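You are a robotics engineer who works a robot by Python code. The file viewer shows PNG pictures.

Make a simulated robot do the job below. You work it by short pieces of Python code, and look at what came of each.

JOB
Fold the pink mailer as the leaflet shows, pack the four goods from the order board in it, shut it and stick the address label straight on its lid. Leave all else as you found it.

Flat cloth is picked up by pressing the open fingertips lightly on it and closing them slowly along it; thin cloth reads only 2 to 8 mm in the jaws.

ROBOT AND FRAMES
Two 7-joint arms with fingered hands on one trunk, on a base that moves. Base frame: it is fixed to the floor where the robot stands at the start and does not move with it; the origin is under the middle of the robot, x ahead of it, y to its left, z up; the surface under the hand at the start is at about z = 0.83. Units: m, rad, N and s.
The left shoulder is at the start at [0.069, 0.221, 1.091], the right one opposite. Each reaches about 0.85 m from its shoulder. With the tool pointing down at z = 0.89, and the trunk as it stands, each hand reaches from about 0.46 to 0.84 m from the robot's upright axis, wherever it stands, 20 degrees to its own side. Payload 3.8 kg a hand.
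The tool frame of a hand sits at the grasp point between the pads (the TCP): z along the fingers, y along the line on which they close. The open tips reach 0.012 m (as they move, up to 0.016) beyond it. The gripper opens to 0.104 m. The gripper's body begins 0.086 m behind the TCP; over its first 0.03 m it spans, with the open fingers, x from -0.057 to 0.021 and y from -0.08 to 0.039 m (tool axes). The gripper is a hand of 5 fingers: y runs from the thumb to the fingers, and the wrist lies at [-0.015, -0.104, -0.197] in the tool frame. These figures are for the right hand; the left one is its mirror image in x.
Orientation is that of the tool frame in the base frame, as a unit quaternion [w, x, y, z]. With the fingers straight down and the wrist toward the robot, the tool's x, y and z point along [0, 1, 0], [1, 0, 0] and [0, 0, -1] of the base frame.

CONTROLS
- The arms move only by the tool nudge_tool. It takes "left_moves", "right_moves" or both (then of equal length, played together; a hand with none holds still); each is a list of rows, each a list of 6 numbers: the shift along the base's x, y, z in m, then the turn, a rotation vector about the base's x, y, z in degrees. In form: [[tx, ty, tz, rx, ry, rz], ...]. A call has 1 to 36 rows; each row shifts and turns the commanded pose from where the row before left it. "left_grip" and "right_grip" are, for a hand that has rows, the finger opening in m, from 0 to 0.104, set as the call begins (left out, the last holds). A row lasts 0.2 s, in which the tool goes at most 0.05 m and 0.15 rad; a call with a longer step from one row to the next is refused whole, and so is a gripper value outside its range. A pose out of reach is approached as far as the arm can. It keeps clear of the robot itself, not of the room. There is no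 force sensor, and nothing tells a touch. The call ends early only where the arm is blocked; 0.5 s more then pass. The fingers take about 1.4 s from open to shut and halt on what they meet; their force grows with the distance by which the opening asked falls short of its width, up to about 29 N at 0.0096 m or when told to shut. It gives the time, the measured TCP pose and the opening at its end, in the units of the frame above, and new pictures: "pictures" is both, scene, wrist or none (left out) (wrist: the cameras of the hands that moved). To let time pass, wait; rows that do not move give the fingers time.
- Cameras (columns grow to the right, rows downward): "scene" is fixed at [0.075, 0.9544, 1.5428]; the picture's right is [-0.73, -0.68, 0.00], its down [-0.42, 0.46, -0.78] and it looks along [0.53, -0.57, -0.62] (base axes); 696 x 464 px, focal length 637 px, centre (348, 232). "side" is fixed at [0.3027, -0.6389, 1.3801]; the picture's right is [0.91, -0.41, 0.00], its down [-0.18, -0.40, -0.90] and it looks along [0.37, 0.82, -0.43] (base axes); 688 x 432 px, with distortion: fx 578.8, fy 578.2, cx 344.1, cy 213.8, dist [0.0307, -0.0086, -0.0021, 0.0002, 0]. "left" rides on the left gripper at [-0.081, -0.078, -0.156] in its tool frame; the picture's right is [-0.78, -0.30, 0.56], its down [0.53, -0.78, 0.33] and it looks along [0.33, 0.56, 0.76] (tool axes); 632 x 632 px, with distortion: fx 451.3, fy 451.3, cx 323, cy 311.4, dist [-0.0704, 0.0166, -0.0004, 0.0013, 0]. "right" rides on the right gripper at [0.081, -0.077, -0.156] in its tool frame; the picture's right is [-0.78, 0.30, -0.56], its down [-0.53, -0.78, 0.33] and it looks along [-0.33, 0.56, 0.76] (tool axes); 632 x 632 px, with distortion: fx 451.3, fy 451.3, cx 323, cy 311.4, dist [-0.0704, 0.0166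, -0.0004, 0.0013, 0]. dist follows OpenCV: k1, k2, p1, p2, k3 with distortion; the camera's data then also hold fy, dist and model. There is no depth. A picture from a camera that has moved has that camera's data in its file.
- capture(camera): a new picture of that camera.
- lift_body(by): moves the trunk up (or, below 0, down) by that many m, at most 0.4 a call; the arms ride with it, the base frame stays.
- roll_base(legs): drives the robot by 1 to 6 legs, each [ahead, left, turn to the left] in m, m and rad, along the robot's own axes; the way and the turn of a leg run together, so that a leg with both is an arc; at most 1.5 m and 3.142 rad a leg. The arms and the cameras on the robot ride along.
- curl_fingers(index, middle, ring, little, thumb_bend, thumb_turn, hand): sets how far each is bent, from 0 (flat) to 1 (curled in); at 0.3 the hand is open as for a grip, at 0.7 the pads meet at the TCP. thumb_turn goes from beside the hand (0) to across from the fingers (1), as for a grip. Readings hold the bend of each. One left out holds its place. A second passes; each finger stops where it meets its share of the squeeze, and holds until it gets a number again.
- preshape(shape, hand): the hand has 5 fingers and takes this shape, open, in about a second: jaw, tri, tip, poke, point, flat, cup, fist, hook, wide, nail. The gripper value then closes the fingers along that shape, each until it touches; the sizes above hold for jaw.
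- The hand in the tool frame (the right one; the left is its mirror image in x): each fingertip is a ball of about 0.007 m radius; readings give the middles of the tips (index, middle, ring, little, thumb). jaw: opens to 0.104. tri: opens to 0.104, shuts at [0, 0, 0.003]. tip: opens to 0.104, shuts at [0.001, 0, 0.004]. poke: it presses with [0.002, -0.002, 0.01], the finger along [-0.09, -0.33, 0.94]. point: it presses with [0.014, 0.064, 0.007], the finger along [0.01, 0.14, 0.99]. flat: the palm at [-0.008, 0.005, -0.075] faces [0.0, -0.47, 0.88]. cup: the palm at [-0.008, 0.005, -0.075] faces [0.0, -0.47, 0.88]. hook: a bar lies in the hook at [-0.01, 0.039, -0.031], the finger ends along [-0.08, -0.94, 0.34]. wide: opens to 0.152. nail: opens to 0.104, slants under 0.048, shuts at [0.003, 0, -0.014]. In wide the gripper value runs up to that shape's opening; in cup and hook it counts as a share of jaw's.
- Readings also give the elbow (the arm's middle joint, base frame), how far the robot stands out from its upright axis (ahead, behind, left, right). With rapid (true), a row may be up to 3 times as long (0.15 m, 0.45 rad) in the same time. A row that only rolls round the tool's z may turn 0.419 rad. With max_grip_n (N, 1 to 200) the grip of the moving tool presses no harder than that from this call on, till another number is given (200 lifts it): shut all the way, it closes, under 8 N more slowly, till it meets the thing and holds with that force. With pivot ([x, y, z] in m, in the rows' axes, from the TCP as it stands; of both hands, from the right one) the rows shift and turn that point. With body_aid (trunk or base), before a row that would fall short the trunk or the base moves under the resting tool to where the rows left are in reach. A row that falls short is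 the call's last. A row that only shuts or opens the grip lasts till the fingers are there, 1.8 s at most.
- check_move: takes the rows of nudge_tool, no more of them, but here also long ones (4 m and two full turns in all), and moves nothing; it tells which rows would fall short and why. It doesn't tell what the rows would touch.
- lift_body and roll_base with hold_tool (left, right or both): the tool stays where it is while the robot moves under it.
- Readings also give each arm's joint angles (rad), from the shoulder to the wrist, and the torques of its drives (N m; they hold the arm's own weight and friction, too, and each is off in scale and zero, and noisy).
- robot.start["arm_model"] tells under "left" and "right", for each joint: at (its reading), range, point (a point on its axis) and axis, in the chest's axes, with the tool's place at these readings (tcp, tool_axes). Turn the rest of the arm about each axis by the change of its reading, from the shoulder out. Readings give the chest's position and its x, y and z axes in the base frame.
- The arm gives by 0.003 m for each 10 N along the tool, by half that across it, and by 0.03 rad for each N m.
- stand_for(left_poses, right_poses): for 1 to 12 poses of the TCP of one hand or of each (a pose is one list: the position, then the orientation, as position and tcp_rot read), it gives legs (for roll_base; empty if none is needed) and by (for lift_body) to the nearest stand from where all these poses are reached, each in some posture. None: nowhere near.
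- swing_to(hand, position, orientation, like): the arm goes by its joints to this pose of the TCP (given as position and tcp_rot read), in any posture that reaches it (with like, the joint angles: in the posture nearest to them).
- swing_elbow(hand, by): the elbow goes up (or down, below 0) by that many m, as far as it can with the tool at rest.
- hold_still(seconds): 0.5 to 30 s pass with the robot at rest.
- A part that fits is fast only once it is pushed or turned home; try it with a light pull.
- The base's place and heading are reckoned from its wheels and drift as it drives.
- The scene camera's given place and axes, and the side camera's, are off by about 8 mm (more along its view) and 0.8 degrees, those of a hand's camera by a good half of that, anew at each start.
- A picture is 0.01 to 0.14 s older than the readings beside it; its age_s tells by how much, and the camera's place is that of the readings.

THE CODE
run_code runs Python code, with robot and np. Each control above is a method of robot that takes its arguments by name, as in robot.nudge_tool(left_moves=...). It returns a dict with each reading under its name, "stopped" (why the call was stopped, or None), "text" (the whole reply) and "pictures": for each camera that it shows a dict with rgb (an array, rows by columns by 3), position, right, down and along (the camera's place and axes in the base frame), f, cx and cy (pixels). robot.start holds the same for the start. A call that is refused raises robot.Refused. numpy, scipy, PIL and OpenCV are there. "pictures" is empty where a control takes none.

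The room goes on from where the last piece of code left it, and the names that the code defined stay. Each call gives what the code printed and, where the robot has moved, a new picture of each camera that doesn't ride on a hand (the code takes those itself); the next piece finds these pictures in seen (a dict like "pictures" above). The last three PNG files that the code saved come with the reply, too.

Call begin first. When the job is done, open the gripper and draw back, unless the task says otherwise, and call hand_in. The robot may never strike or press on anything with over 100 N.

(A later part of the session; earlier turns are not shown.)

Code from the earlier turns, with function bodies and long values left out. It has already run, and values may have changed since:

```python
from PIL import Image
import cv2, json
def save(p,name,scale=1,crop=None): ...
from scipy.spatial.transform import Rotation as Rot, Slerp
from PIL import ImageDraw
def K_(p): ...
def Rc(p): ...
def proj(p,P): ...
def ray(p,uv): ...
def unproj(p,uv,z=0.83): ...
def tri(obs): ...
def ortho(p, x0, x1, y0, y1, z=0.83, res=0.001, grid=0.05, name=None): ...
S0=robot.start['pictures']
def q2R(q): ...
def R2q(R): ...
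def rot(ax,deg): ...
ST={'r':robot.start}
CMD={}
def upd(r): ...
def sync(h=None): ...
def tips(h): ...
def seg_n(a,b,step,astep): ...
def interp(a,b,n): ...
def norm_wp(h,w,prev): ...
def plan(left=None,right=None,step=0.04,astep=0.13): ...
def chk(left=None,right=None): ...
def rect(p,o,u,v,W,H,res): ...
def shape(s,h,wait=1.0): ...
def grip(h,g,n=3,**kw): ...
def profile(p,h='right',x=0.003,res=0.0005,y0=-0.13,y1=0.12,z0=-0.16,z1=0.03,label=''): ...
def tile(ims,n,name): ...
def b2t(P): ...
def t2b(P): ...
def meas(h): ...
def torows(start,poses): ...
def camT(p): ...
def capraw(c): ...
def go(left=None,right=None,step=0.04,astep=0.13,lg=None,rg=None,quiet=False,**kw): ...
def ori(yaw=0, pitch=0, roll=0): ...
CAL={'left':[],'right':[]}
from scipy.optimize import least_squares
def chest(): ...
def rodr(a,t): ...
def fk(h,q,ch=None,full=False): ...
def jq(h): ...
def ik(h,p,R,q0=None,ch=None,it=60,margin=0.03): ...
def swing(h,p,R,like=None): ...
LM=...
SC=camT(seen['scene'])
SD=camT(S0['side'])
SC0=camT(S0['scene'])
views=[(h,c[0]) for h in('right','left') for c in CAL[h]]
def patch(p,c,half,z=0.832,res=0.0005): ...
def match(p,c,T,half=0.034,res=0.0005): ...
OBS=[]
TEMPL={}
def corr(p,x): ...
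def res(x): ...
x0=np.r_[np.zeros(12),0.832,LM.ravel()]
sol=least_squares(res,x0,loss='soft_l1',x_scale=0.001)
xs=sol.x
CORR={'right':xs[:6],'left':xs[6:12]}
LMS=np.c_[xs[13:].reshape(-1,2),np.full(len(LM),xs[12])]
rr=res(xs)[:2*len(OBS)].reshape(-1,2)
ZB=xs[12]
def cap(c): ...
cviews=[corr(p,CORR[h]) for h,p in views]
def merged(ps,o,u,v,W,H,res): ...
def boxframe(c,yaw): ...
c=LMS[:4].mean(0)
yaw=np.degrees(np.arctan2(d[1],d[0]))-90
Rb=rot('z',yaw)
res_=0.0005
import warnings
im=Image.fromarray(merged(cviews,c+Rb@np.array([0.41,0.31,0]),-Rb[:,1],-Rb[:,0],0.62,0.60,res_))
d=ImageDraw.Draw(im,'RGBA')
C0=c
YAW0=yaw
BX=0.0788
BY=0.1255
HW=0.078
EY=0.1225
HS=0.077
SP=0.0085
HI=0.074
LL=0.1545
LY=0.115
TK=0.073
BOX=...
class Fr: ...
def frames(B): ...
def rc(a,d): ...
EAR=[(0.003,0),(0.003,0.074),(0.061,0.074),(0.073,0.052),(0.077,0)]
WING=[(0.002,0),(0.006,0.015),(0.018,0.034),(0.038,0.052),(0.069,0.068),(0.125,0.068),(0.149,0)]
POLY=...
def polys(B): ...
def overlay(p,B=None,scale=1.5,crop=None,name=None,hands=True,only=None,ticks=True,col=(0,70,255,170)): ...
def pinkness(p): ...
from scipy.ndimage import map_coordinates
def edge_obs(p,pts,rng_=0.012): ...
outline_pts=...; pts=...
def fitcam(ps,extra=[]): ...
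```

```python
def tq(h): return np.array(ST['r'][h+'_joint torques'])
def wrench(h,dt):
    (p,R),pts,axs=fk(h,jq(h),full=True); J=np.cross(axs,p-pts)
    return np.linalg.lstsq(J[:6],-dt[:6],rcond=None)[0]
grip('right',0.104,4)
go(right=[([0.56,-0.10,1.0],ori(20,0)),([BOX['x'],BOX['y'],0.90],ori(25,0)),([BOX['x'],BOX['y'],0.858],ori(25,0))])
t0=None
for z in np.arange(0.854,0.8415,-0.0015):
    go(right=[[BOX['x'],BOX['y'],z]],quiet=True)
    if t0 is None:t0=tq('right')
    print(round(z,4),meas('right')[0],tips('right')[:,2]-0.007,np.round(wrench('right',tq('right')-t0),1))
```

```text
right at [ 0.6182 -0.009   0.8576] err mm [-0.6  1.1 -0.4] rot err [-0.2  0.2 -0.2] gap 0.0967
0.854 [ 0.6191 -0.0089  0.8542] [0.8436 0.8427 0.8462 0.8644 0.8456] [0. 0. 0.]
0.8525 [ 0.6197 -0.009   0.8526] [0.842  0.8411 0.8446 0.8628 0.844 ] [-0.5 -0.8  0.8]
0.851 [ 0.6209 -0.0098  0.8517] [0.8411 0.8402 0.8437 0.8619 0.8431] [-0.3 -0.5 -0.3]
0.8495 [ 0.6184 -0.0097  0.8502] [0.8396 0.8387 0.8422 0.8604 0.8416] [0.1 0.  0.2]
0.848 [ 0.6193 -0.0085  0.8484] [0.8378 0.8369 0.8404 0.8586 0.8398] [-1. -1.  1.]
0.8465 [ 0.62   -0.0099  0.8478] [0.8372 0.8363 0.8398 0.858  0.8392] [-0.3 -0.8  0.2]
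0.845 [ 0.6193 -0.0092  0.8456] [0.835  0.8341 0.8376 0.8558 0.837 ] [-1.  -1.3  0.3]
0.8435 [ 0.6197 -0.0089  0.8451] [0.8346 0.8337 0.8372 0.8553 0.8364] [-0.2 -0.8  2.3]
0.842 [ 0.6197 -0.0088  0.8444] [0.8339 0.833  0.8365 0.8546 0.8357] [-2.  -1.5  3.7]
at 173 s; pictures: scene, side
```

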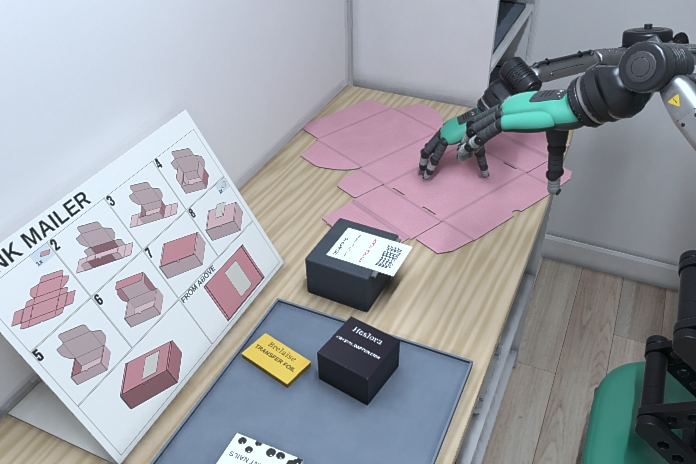

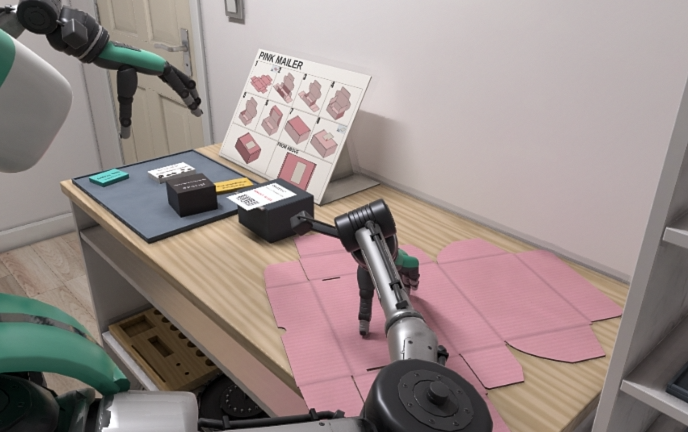

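```python
go(right=[([BOX['x'],BOX['y'],0.840],ori(25,1))])
print(tips('right')[:,2]-0.007,np.round(wrench('right',tq('right')-t0),1))
go(right=[([0.595,-0.01,0.840],ori(30,1)),([0.565,-0.01,0.840],ori(50,1))],step=0.008,astep=0.04)
print(tips('right')[:,2]-0.007,np.round(wrench('right',tq('right')-t0),1))
go(right=[[0.565,-0.01,0.87],([0.52,-0.15,1.10],ori(30,0))])
def fitflat(ps,B):
    B=dict(B)
    for rg in(0.04,0.02,0.01,0.008):
        pts=outline_pts(B); data=[]
        for p in ps:
            for i,uv in edge_obs(p,pts,rg): data.append((pts[i][0],pts[i][1],unproj(p,uv,ZB)[0]))
        c=np.array([B['x'],B['y'],ZB]); A=np.array([[n[0],n[1],np.cross(q-c,n)[2]] for q,n,X in data]); b=np.array([(X-q)@n for q,n,X in data])
        x=least_squares(lambda x:A@x-b,np.zeros(3),loss='soft_l1',f_scale=0.001).x
        B['x']+=x[0];B['y']+=x[1];B['yaw']+=np.degrees(x[2])
    print('fit',len(b),np.median(np.abs(A@x-b)),B['x'],B['y'],B['yaw']); return B
p=cap('right'); BOX.update(x=0.565,y=-0.01,yaw=0); BOX=fitflat([p,cap('scene')],BOX); overlay(p,BOX,1.5,None,'a.png')
```

```text
right at [ 0.6187 -0.0089  0.843 ] err mm [-0.   1.1  3. ] rot err [-0.1 -0.3 -0.2] gap 0.097
[0.8337 0.8334 0.8364 0.8544 0.833 ] [-1.3 -0.8  4.3]
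right at [ 0.5662 -0.0081  0.8438] err mm [1.2 1.9 3.8] rot err [ 0.3 -0.5 -0.2] gap 0.0919
[0.8349 0.8333 0.8375 0.8561 0.8328] [ 1.9 -0.2  6.1]
right at [ 0.519  -0.1492  1.1   ] err mm [-1.   0.8  0. ] rot err [ 0.2  0.  -0.1] gap 0.0994
fit 12 0.0005128895344235676 0.5627363559300407 -0.04957575073010471 -0.8748276837446574
at 180 s; pictures: scene, side, a.png
```

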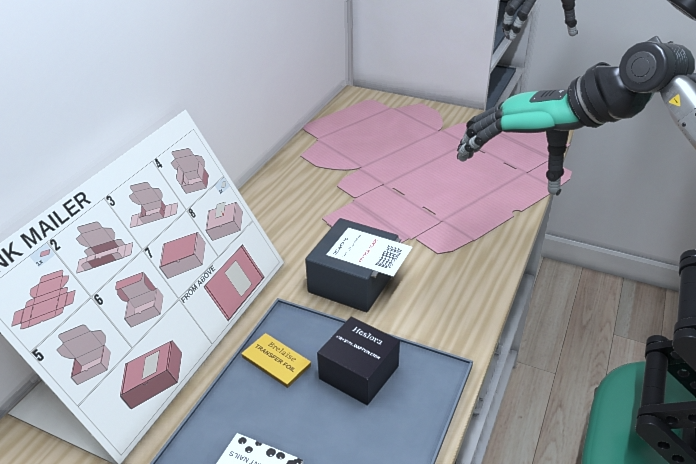

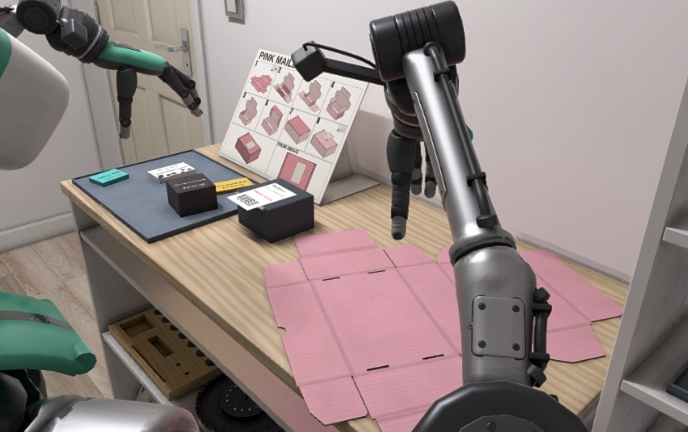

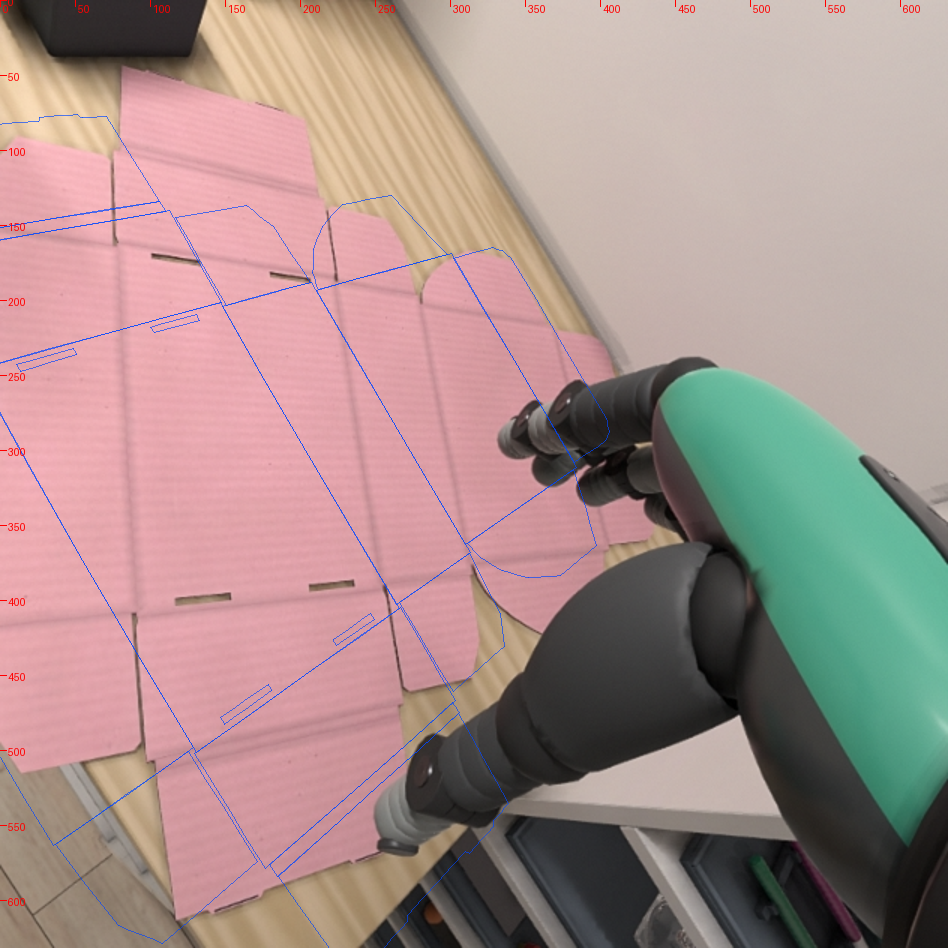

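```python
BOX.update(x=C0[0]+0.002,y=C0[1],yaw=-25); BOX=fitflat([p,cap('scene')],BOX)
shape('flat','right',1.5)
ft=np.array(ST['r']['right_fingertips']); print(ft)
def tipgo(h,P,R,k=1):
    return (np.array(P,float)-R@np.array(ST['r'][h+'_fingertips'][k]),R)
R=ori(25,-10)
go(right=[tipgo('right',[0.63,-0.01,0.92],R),tipgo('right',[0.63,-0.01,0.848],R)])
t0=tq('right')
for z in [0.844,0.841,0.838,0.835]:
    go(right=[(np.array([0.63,-0.01,z])-R@ft[1],R)],quiet=True); print(z,tips('right')[:,2]-0.007,np.round(wrench('right',tq('right')-t0),1))
a=CMD['right'][0].copy()
go(right=[a+[-0.02,0,0]],step=0.004); print(tips('right')[1],np.round(wrench('right',tq('right')-t0),1))
B=dict(BOX);B['x']-=0.01; BOX=fitflat([cap('side'),cap('scene')],B)
```

```text
fit 139 0.0003456868937136674 0.6182632975200629 -0.010936961723511895 -25.033443964229527
[[ 0.0119  0.0966 -0.0243]
 [-0.011   0.1061 -0.0207]
 [-0.0327  0.098  -0.024 ]
 [-0.0537  0.0735 -0.0329]
 [ 0.0418  0.056  -0.0478]]
right at [ 0.5283 -0.0446  0.8463] err mm [0.9 1.1 0.3] rot err [ 0.1 -0.   0.1] gap 0.0959
0.844 [0.8434 0.8382 0.8428 0.8563 0.8736] [-1.  -0.3  0.7]
0.841 [0.8405 0.8353 0.8399 0.8517 0.8707] [ 0.6  0.6 -0.9]
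0.838 [0.8386 0.8331 0.838  0.8511 0.8687] [ 1.8  0.9 -0.3]
0.835 [0.8371 0.8316 0.8366 0.8494 0.8668] [1.3 0.4 1.8]
right at [ 0.5079 -0.0441  0.8358] err mm [0.5 1.6 2.8] rot err [ 0.3 -0.8 -0.1] gap 0.0959
[ 0.6116 -0.0091  0.8391] [3.9 1.3 2.9]
fit 161 0.0002995221005045335 0.6186696482090543 -0.010000783751385692 -25.059684157210345
at 188 s; pictures: scene, side
```

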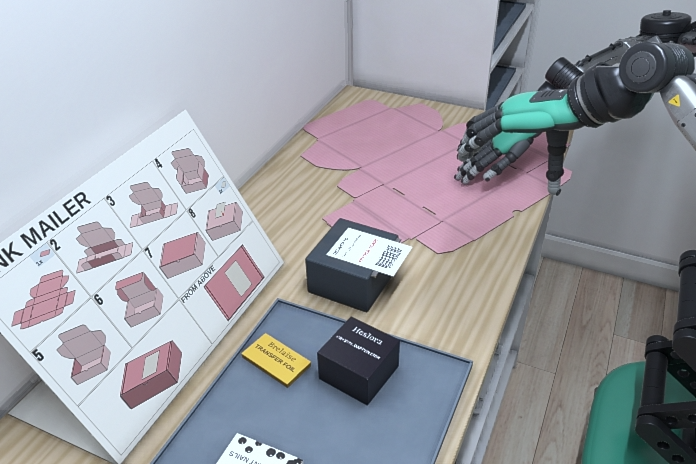

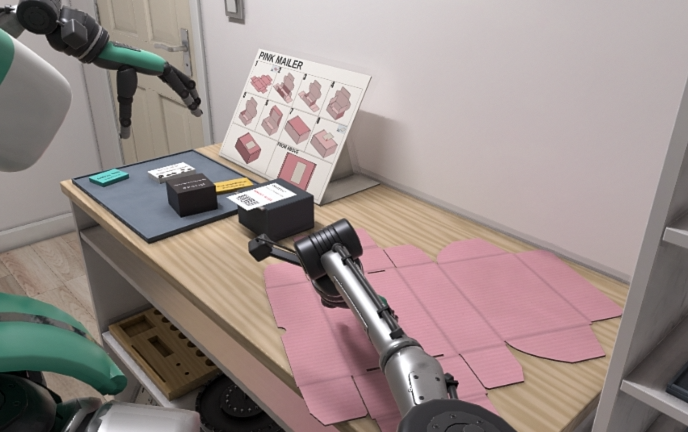

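```python
go(right=[CMD['right'][0]+[0,0,0.03],([0.56,-0.18,1.0],ori(50,0))])
AX7=np.array([0,0.876,0.483]); WR=np.array([-0.015,-0.104,-0.197])
MCP=np.array([[0.010,0.030,-0.083],[-0.011,0.030,-0.082],[-0.029,0.026,-0.085],[-0.046,0.020,-0.088]])
def seg(a,b,r,n): return [np.r_[a+(b-a)*t,r] for t in np.linspace(0,1,n)]
def hand_sph(h,ft=None):
    ft=np.array(ST['r'][h+'_fingertips'] if ft is None else ft,float).copy(); m=np.array([-1,1,1]) if h=='left' else np.ones(3); ft*=m
    S=[];N=[]
    def add(l,n): S.extend(l);N.extend([n]*len(l))
    add([np.r_[WR,0.052]],'wrist'); add(seg(WR+AX7*0.03,WR+AX7*0.06,0.038,2),'flange')
    for x in(0.008,-0.016,-0.042): add(seg(np.array([x,-0.03,-0.113]),np.array([x,0.022,-0.085]),0.016,4),'palm')
    cam=np.array([0.081,-0.077,-0.156]); add([np.r_[cam-0.012*np.array([-.33,.56,.76]),0.026]],'cam'); add(seg(cam+[0,-0.02,-0.02],WR+AX7*0.04,0.012,4),'cam')
    for k,nm in enumerate(['index','middle','ring','little']):
        a=MCP[k];t=ft[k];d=np.linalg.norm(t-a);l1=[0.045,0.049,0.046,0.038][k]; tot=[0.096,0.101,0.096,0.079][k]
        l2=(tot-l1)*(0.80+0.2*min(1,d/tot)**2); u=(t-a)/d; w=np.array([0,u[2],-u[1]]); w/=np.linalg.norm(w)
        c=np.clip((l1*l1+d*d-l2*l2)/(2*l1*d),-1,1); pip=a+l1*(c*u+np.sqrt(1-c*c)*w)
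        v=(t-pip);w2=np.array([0,v[2],-v[1]]);w2/=np.linalg.norm(w2); dip=pip+v*0.56+w2*0.5*np.sqrt(max(0,(tot-l1)**2-v@v))
        add(seg(a,pip,0.009,5)+seg(pip,dip,0.008,4)[1:]+seg(dip,t,0.0072,4)[1:-1],nm); add([np.r_[t,0.007]],nm+'tip')
    a=np.array([0.006,-0.026,-0.098]);t=ft[4];d=np.linalg.norm(t-a);u=(t-a)/d;w=-AX7+u*(AX7@u);w/=np.linalg.norm(w);l1=0.046;l2=0.057*(0.72+0.28*min(1,d/0.103)**3)
    c=np.clip((l1*l1+d*d-l2*l2)/(2*l1*d),-1,1); mp=a+l1*(c*u+np.sqrt(1-c*c)*w); v=t-mp; w2=-AX7+v*(AX7@v)/(v@v); w2/=np.linalg.norm(w2); ip=mp+v*0.64+w2*0.48*np.sqrt(max(0,0.057**2-v@v))
    add(seg(a,a+(mp-a)*0.7,0.015,4)+seg(mp,ip,0.0095,4)+seg(ip,t,0.0075,4)[1:-1],'thumb'); add([np.r_[t,0.007]],'thumbtip')
    S=np.array(S); S[:,:3]*=m; return S,N
def world_sph(h,pose,q=None,ft=None):
    S,N=hand_sph(h,ft); S=S.copy(); S[:,:3]=pose[0]+S[:,:3]@pose[1].T
    if q is not None:
        _,pts,_=fk(h,q,full=True); ex=seg(pts[3],pts[5],0.036,8)+[np.r_[pts[3],0.07]]; S=np.r_[S,ex]; N=N+['forearm']*8+['elbow']
    return S,N
def panel_dist(S,B,skip=()):
    F=frames(B); out={}
    for k,v in POLY.items():
        if k in skip: continue
        f=F[k]; d=S[:,:3]-f.o; a=d@f.a; b=d@f.d; n=d@f.n; V=(np.array(v)*1000).astype(np.float32)
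        e=np.array([max(0,-cv2.pointPolygonTest(V,(float(x*1000),float(y*1000)),True))/1000 for x,y in zip(a,b)])
        out[k]=np.hypot(e,n)-S[:,3]
    return out
OBST={'table':([0.435,-0.32,0.79],[1.01,1.08,0.833]),'shelf':([0.62,-0.9,0],[1.05,-0.318,2]),'wall':([1.005,-1,0],[1.2,2,2]),'printer':([0.61,0.295,0.83],[0.77,0.425,0.915])}
def report(poses,B=None,thr=0.006,label='',skip=(),qs=None,fts=None):
    out=[];W={}
    for h,pose in poses.items():
        q,e=ik(h,*pose,q0=None if qs is None else qs.get(h))
        if qs is not None: qs[h]=q
        if e>0.002: out.append('%s IK %.3f'%(h,e))
        S,N=W[h]=world_sph(h,pose,q,None if fts is None else fts.get(h))
        D=panel_dist(S,B,skip) if B else {}
        for k,(lo,hi) in OBST.items(): D[k]=np.linalg.norm(np.maximum(0,np.maximum(np.array(lo)-S[:,:3],S[:,:3]-np.array(hi))),axis=1)-S[:,3]
        for k,d in D.items():
            bad={}
            for i in np.where(d<thr)[0]: bad[N[i]]=min(bad.get(N[i],1),d[i])
            if bad: out.append('%s/%s:'%(h[0].upper(),k)+','.join('%s %.0f'%(n,v*1000) for n,v in bad.items()))
    if len(W)==2:
        (A,NA),(Bq,NB)=W['left'],W['right']; D=np.linalg.norm(A[:,None,:3]-Bq[None,:,:3],axis=2)-A[:,None,3]-Bq[None,:,3]; i,j=np.unravel_index(D.argmin(),D.shape)
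        out.append('L-R %.0f (%s,%s)'%(D.min()*1000,NA[i],NB[j]))
    print(label,' | '.join(out))
def curl(h,wait=1.5,**k):
    r=upd(robot.curl_fingers(hand=h,**k))
    if wait: r=upd(robot.hold_still(seconds=wait))
    return np.array(r[h+'_fingertips'])
shape('poke','right',1.5)
shape('nail','left',1.0); grip('left',0.04,6); print(ST['r']['left_fingertips']); print(curl('left',index=1.0))
def bp(x,y,z=0,B=None):
    B=B or BOX; return np.array([B['x'],B['y'],B['z']])+rot('z',B['yaw'])@np.array([x,y,z])
def bo(yaw=0,pitch=0,roll=0): return ori(yaw+BOX['yaw'],pitch,roll)
HR=tipgo('right',bp(0.02,-0.06,0.005),bo(90,15),0)
for th in[0,30,60,90,115]:
    B=dict(BOX,front=th); f=frames(B)['front']; P=f.P(0.045,0.068,-0.009) if th else f.P(0.045,0.09,0.006)
    report({'left':tipgo('left',P,bo(0,0),4),'right':HR},B,label=str(th))
p=cap('left'); im=overlay(p,None,1.3); d=ImageDraw.Draw(im); S,N=world_sph('left',meas('left'))
for s,uv in zip(S,proj(p,S[:,:3])):
    if np.isnan(uv).any(): continue
    r_=s[3]/np.linalg.norm(s[:3]-p['position'])*451*1.3; u,v=uv*1.3; d.ellipse([u-r_,v-r_,u+r_,v+r_],outline=(255,0,0))
im.save('a.png')
```

```text
right at [ 0.5609 -0.1796  1.0024] err mm [0.9 0.4 2.4] rot err [0.  0.3 0. ] gap 0.0959
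[[-0.0009, 0.0274, -0.0141], [0.0094, -0.0036, -0.0464], [0.0249, -0.0072, -0.055], [0.0369, -0.0077, -0.0621], [-0.0016, -0.028, -0.0154]]
[[-0.0047 -0.0067 -0.0569]
 [ 0.0094 -0.0036 -0.0464]
 [ 0.0249 -0.0072 -0.055 ]
 [ 0.0369 -0.0077 -0.0621]
 [-0.0013 -0.0284 -0.0149]]
0 L/table:thumb 4,thumbtip 1 | R/base:index 4,indextip -2 | R/table:indextip 0 | L-R 131 (index,index)
30 L/front:thumb 2,thumbtip 2 | R/base:index 4,indextip -2 | R/table:indextip 0 | L-R 110 (index,index)
60 L/front:thumb 6,thumbtip 2 | R/base:index 4,indextip -2 | R/table:indextip 0 | L-R 97 (index,index)
90 L/front:thumbtip 2 | R/base:index 4,indextip -2 | R/table:indextip 0 | L-R 81 (index,index)
115 L/front:thumbtip 2 | R/base:index 4,indextip -2 | R/table:indextip 0 | L-R 70 (index,middle)
at 199 s; pictures: scene, side, a.png
```

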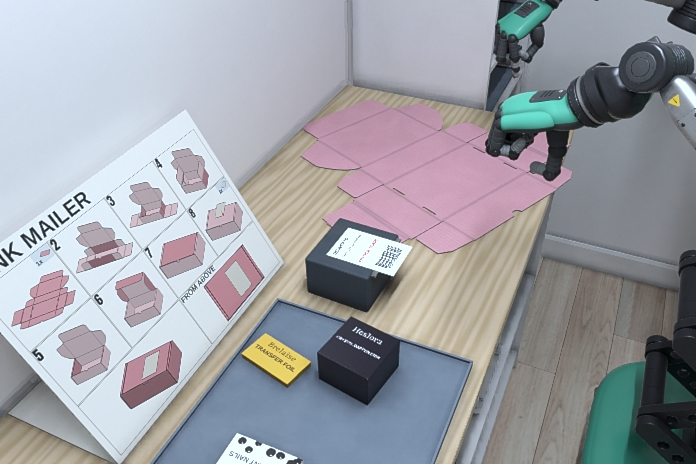

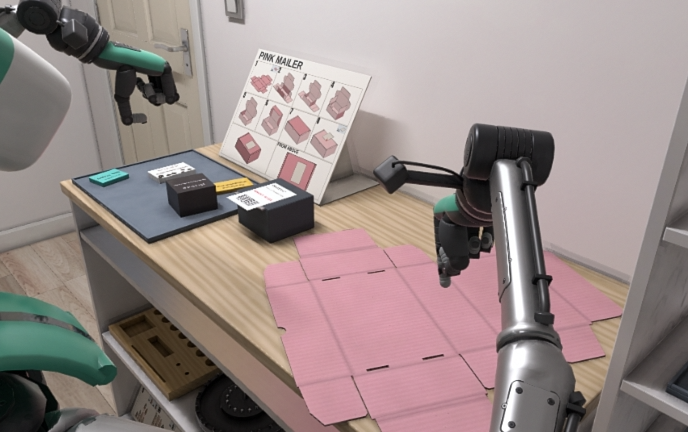

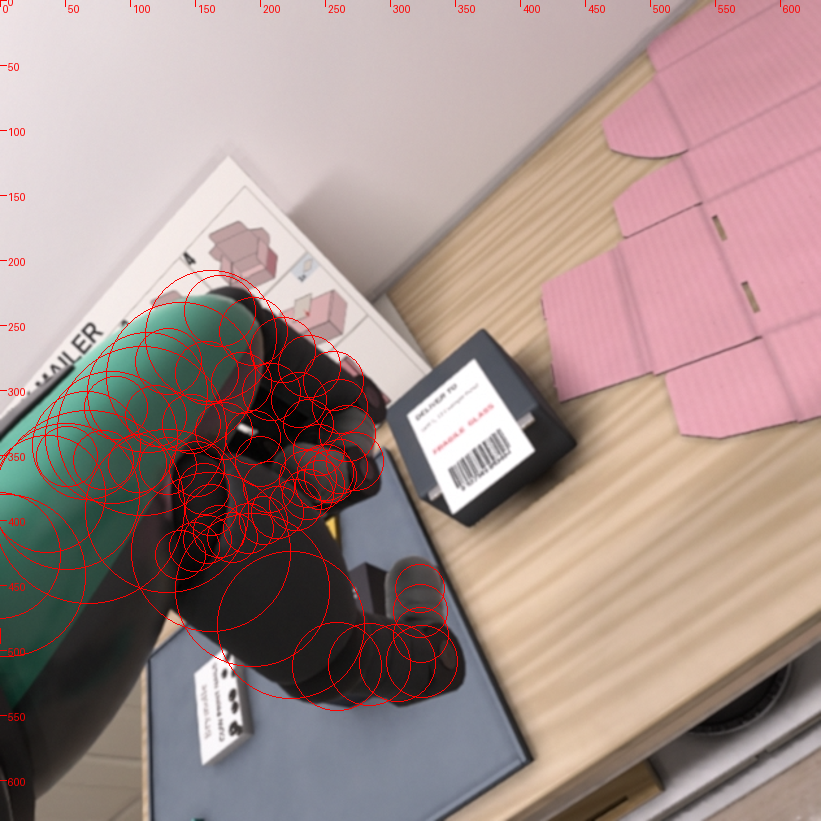

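```python
def up(pose,dz): return (pose[0]+np.array([0,0,dz]),pose[1])
def pin(h,P,R,k=0,depth=0.004,above=0.05):
    pose=tipgo(h,np.array(P)+[0,0,0.007],R,k)
    go(**{h:[up(pose,above),up(pose,0.008)]},quiet=True); t=tq(h)
    go(**{h:[up(pose,-depth)]},step=0.004,quiet=True); print('pin',h,tips(h)[k],'F',np.round(wrench(h,tq(h)-t),1))
pin('right',bp(0.02,-0.06,0),bo(90,15))
f=frames(BOX)['front']; Rl=bo(0,0)
pose=tipgo('left',f.P(0.045,HW+0.016,0.005),Rl,4)
go(left=[up(pose,0.12),up(pose,0.006)]); t0=tq('left')
for dz in[0.002,0,-0.0015,-0.003]:
    go(left=[up(pose,dz)],quiet=True); print(dz,tips('left')[4],np.round(wrench('left',tq('left')-t0),1))
overlay(cap('left'),BOX,2.5,(150,250,550,600),'a.png'); overlay(cap('right'),BOX,1.5,None,'b.png')
```

```text
pin right [ 0.6113 -0.0721  0.8396] F [-3.1 -2.3  3.9]
left at [0.5064 0.0962 0.8319] err mm [-1.   3.1  0.6] rot err [ 0.   0.3 -0.1] gap 0.0331
0.002 [0.4803 0.1046 0.8427] [ 0.9 -2.  -0.1]
0 [0.4807 0.1074 0.8393] [-1.1  0.1  1.3]
-0.0015 [0.4792 0.1065 0.8393] [-1.5  0.1  1.3]
-0.003 [0.4801 0.1056 0.8383] [-1.   0.1  1.2]
at 207 s; pictures: scene, side, a.png, b.png
```

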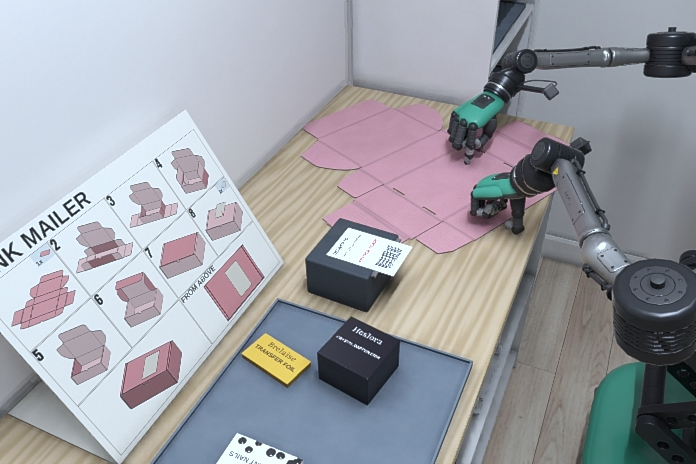

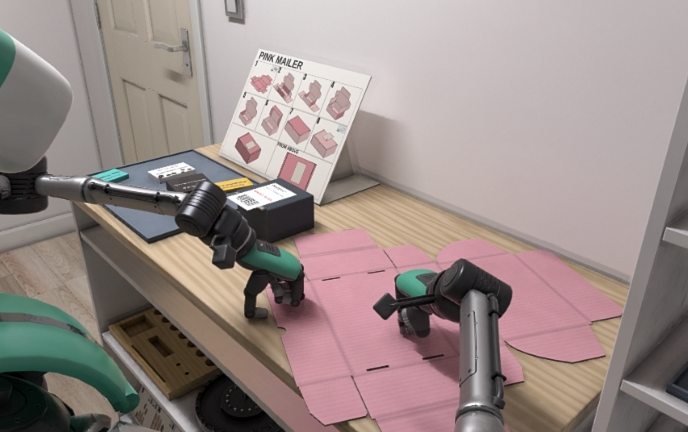

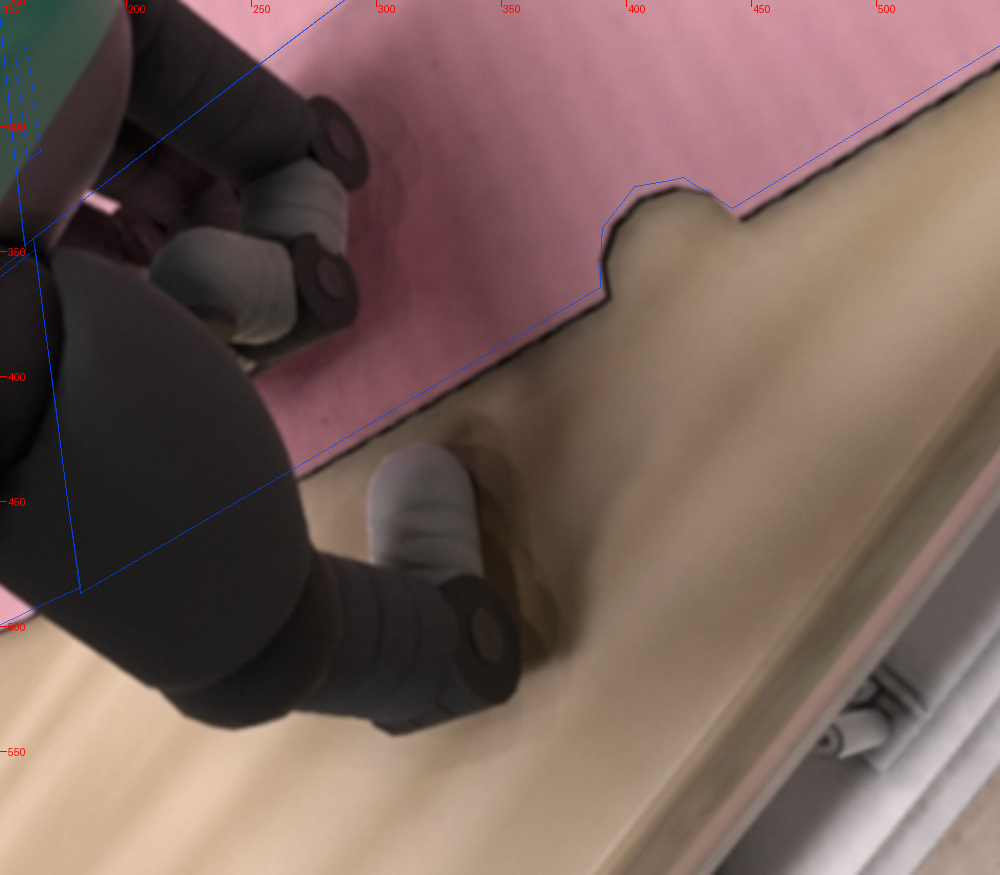

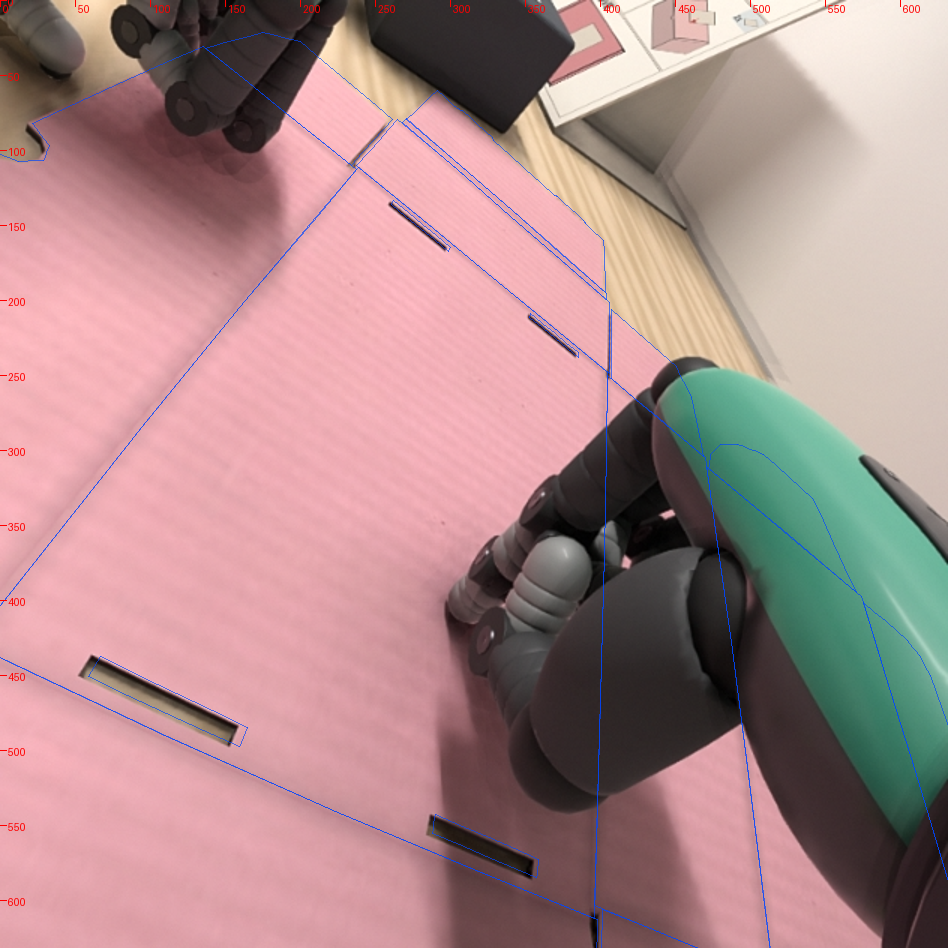

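```python
ex=rot('z',BOX['yaw'])[:,0]
a=CMD['left'][0].copy(); ims=[]
for s in[0.008,0.012,0.016,0.020]:
    go(left=[a+ex*s],step=0.003,quiet=True); print(s,tips('left')[4],np.round(wrench('left',tq('left')-t0),1))
    ims.append(overlay(cap('left'),BOX,2,(200,280,520,560)))
tile(ims,2,'a.png')
```

```text
0.008 [0.4876 0.103  0.8379] [ 0.4 -0.9  0.4]
0.012 [0.4901 0.1018 0.8389] [-2.2  1.   0.5]
0.016 [0.4933 0.1003 0.8394] [-3.1  2.2  1.2]
0.02 [0.4976 0.0981 0.8395] [-1.2  0.3 -0.3]
at 210 s; pictures: scene, side, a.png
```

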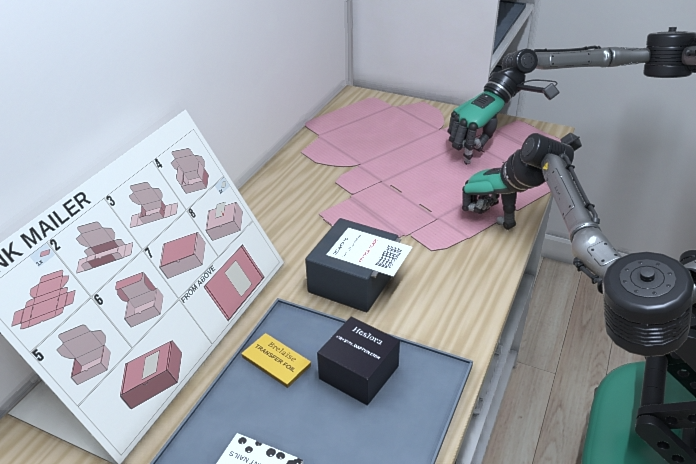

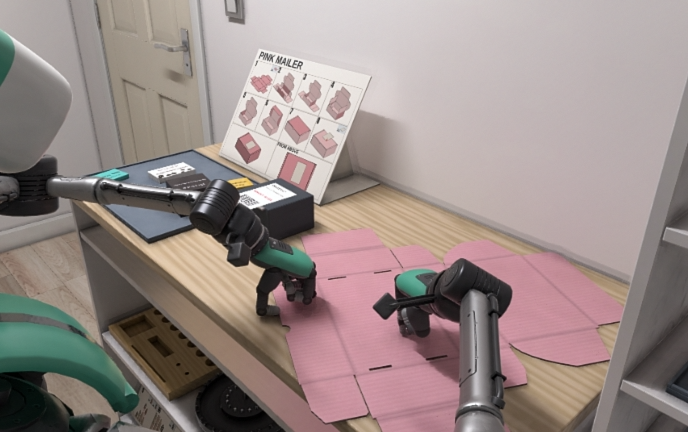

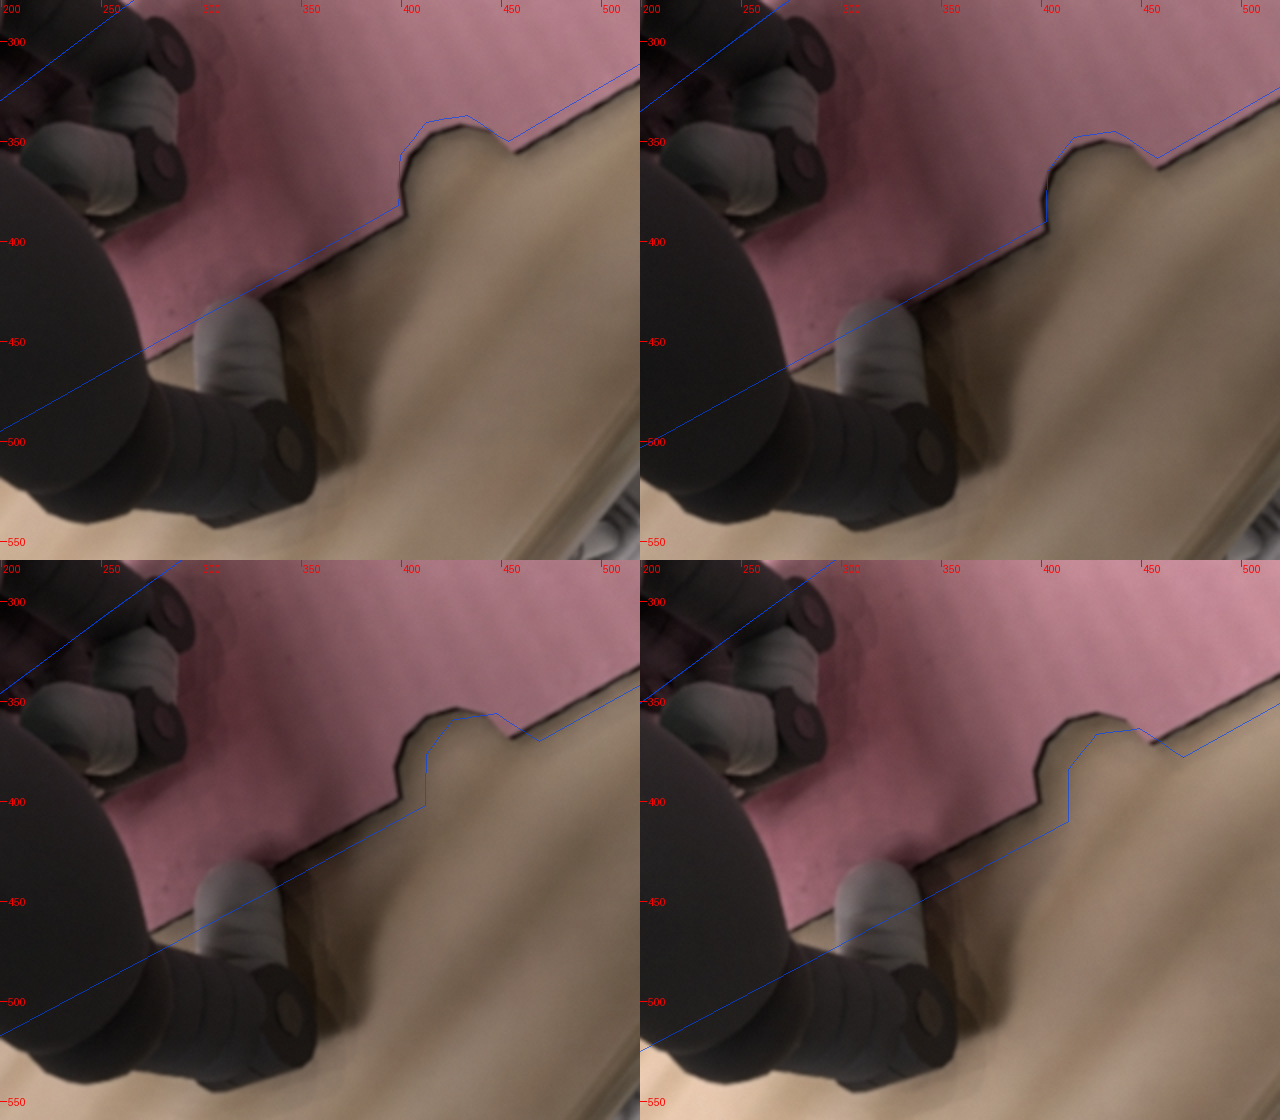

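```python
BOX=fitflat([cap('side'),cap('scene'),cap('right')],BOX)
def inb(P,B=None):
    B=B or BOX; return (np.array(P)-np.array([B['x'],B['y'],B['z']]))@rot('z',B['yaw'])
print(inb(tips('left')[4]))
ims=[overlay(cap('right'),BOX,5,(0,0,130,130))]
a=CMD['left'][0].copy()
for s,z in[(0.0005,0.005),(0.001,0.009),(0.002,0.015)]:
    go(left=[a+ex*s+[0,0,z]],step=0.002,quiet=True); print(s,tips('left')[4],np.round(wrench('left',tq('left')-t0),1))
    ims.append(overlay(cap('right'),BOX,5,(0,0,130,130)))
tile(ims,2,'a.png')
```

```text
fit 167 0.000353587290089767 0.6243515244772313 -0.01451438641962795 -26.68091276486955
[-0.1638  0.0437  0.0043]
0.0005 [0.4994 0.0966 0.8425] [-1.1  0.2  0.1]
0.001 [0.4992 0.0972 0.8475] [-1.5 -0.1  0.4]
0.002 [0.5005 0.0961 0.8535] [-0.2 -1.6 -0.5]
at 214 s; pictures: scene, side, a.png
```

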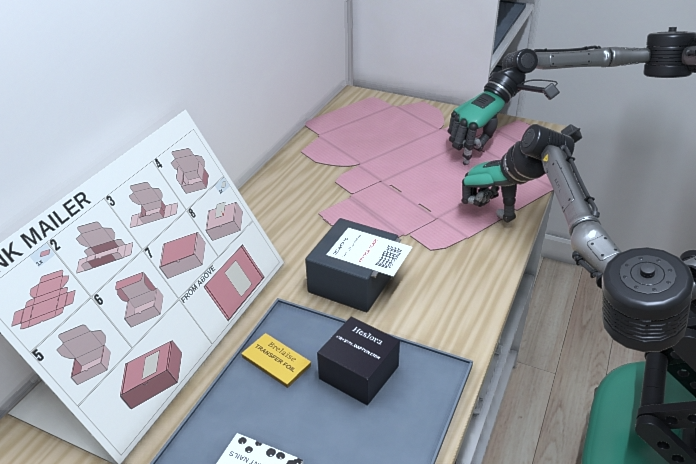

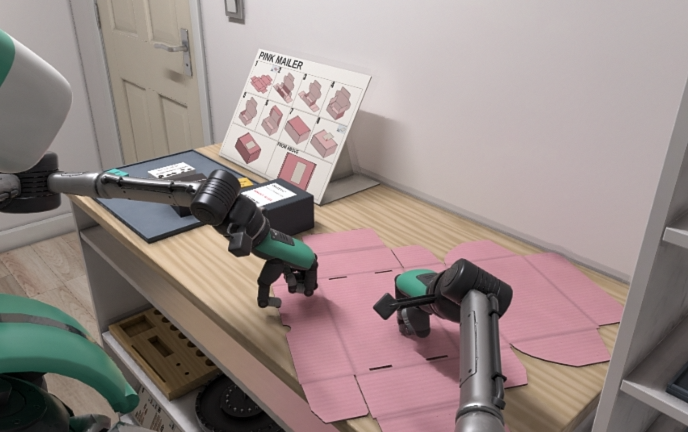

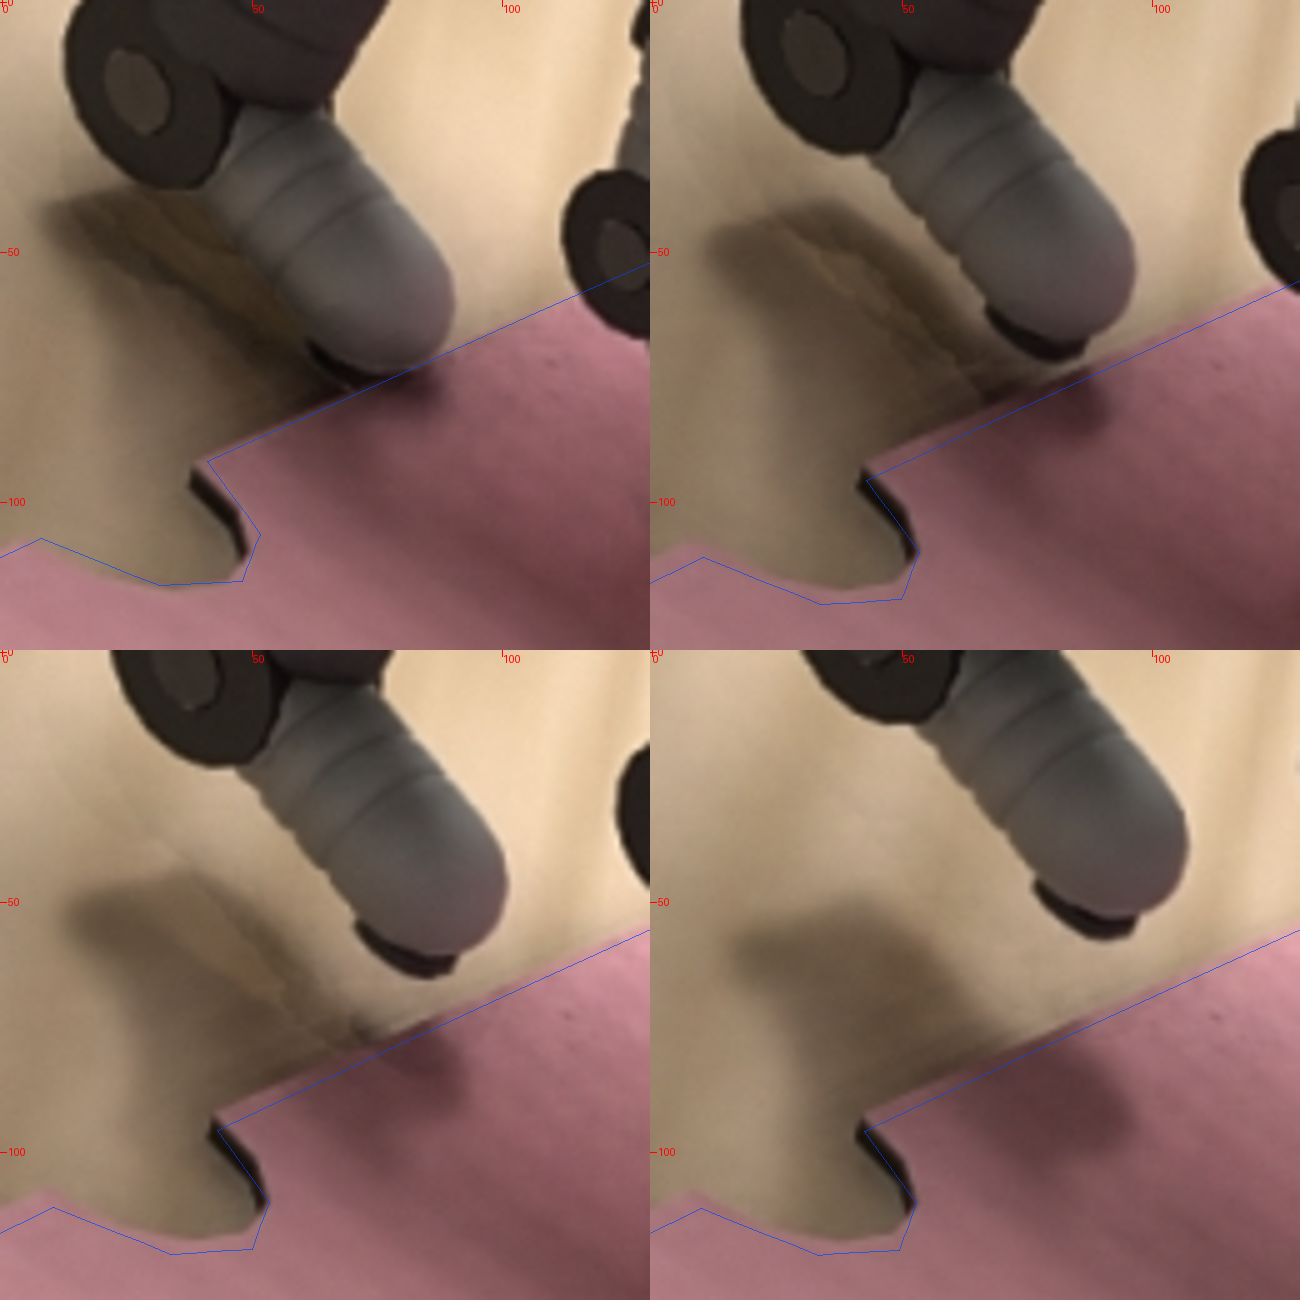

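```python
go(right=[up(CMD['right'],0.02)],left=[up(CMD['left'],0.01)],quiet=True)
print(curl('left',middle=1.0,ring=1.0,little=1.0))
BOX=fitflat([cap('side'),cap('scene'),cap('right')],BOX)
f=frames(BOX)['front']; Rl=bo(0,0); ex=rot('z',BOX['yaw'])[:,0]
pose=tipgo('left',f.P(0.035,HW+0.013,0.0045),Rl,4)
report({'left':pose,'right':tipgo('right',bp(0.0,0.035,0.005),bo(90,10),0)},BOX)
pin('right',bp(0.0,0.035,0),bo(90,10),depth=0.009,above=0.02)
go(left=[up(pose,0.01),up(pose,0.004)],quiet=True); t0=tq('left')
go(left=[up(pose,-0.003)],quiet=True,step=0.003); a=CMD['left'][0].copy(); ims=[]
for s,z in[(0.006,0),(0.011,0),(0.013,0.004),(0.014,0.008),(0.015,0.013)]:
    go(left=[a+ex*s+[0,0,z]],step=0.002,quiet=True); print(s,inb(tips('left')[4]),np.round(wrench('left',tq('left')-t0),1))
    if s>0.01: ims.append(overlay(cap('left'),BOX,2,(200,280,520,560)))
tile(ims,2,'a.png')
```

```text
[[-0.0044 -0.0061 -0.058 ]
 [ 0.0097 -0.0071 -0.0571]
 [ 0.0252 -0.0105 -0.062 ]
 [ 0.0361 -0.0097 -0.0678]
 [-0.001  -0.0284 -0.0148]]
fit 163 0.0003623551218827285 0.6250706644071996 -0.014773479185854876 -26.85024774299993
 L/table:thumb 3,thumbtip -0 | R/base:index 4,indextip -2 | R/table:indextip 0 | L-R 83 (middle,palm)
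pin right [0.6411 0.0158 0.8385] F [-1.9 -2.2  8.5]
0.006 [-0.1647  0.0372  0.0018] [ 1.1 -1.1 -0.2]
0.011 [-0.1628  0.0365  0.0033] [-4.2  1.8  0.5]
0.013 [-0.1619  0.0376  0.0049] [-3.   1.2 -1.6]
0.014 [-0.1592  0.0364  0.008 ] [-1.6  0.4 -2.3]
0.015 [-0.1566  0.0352  0.0146] [ 2.3 -2.8 -3. ]
at 227 s; pictures: scene, side, a.png
```

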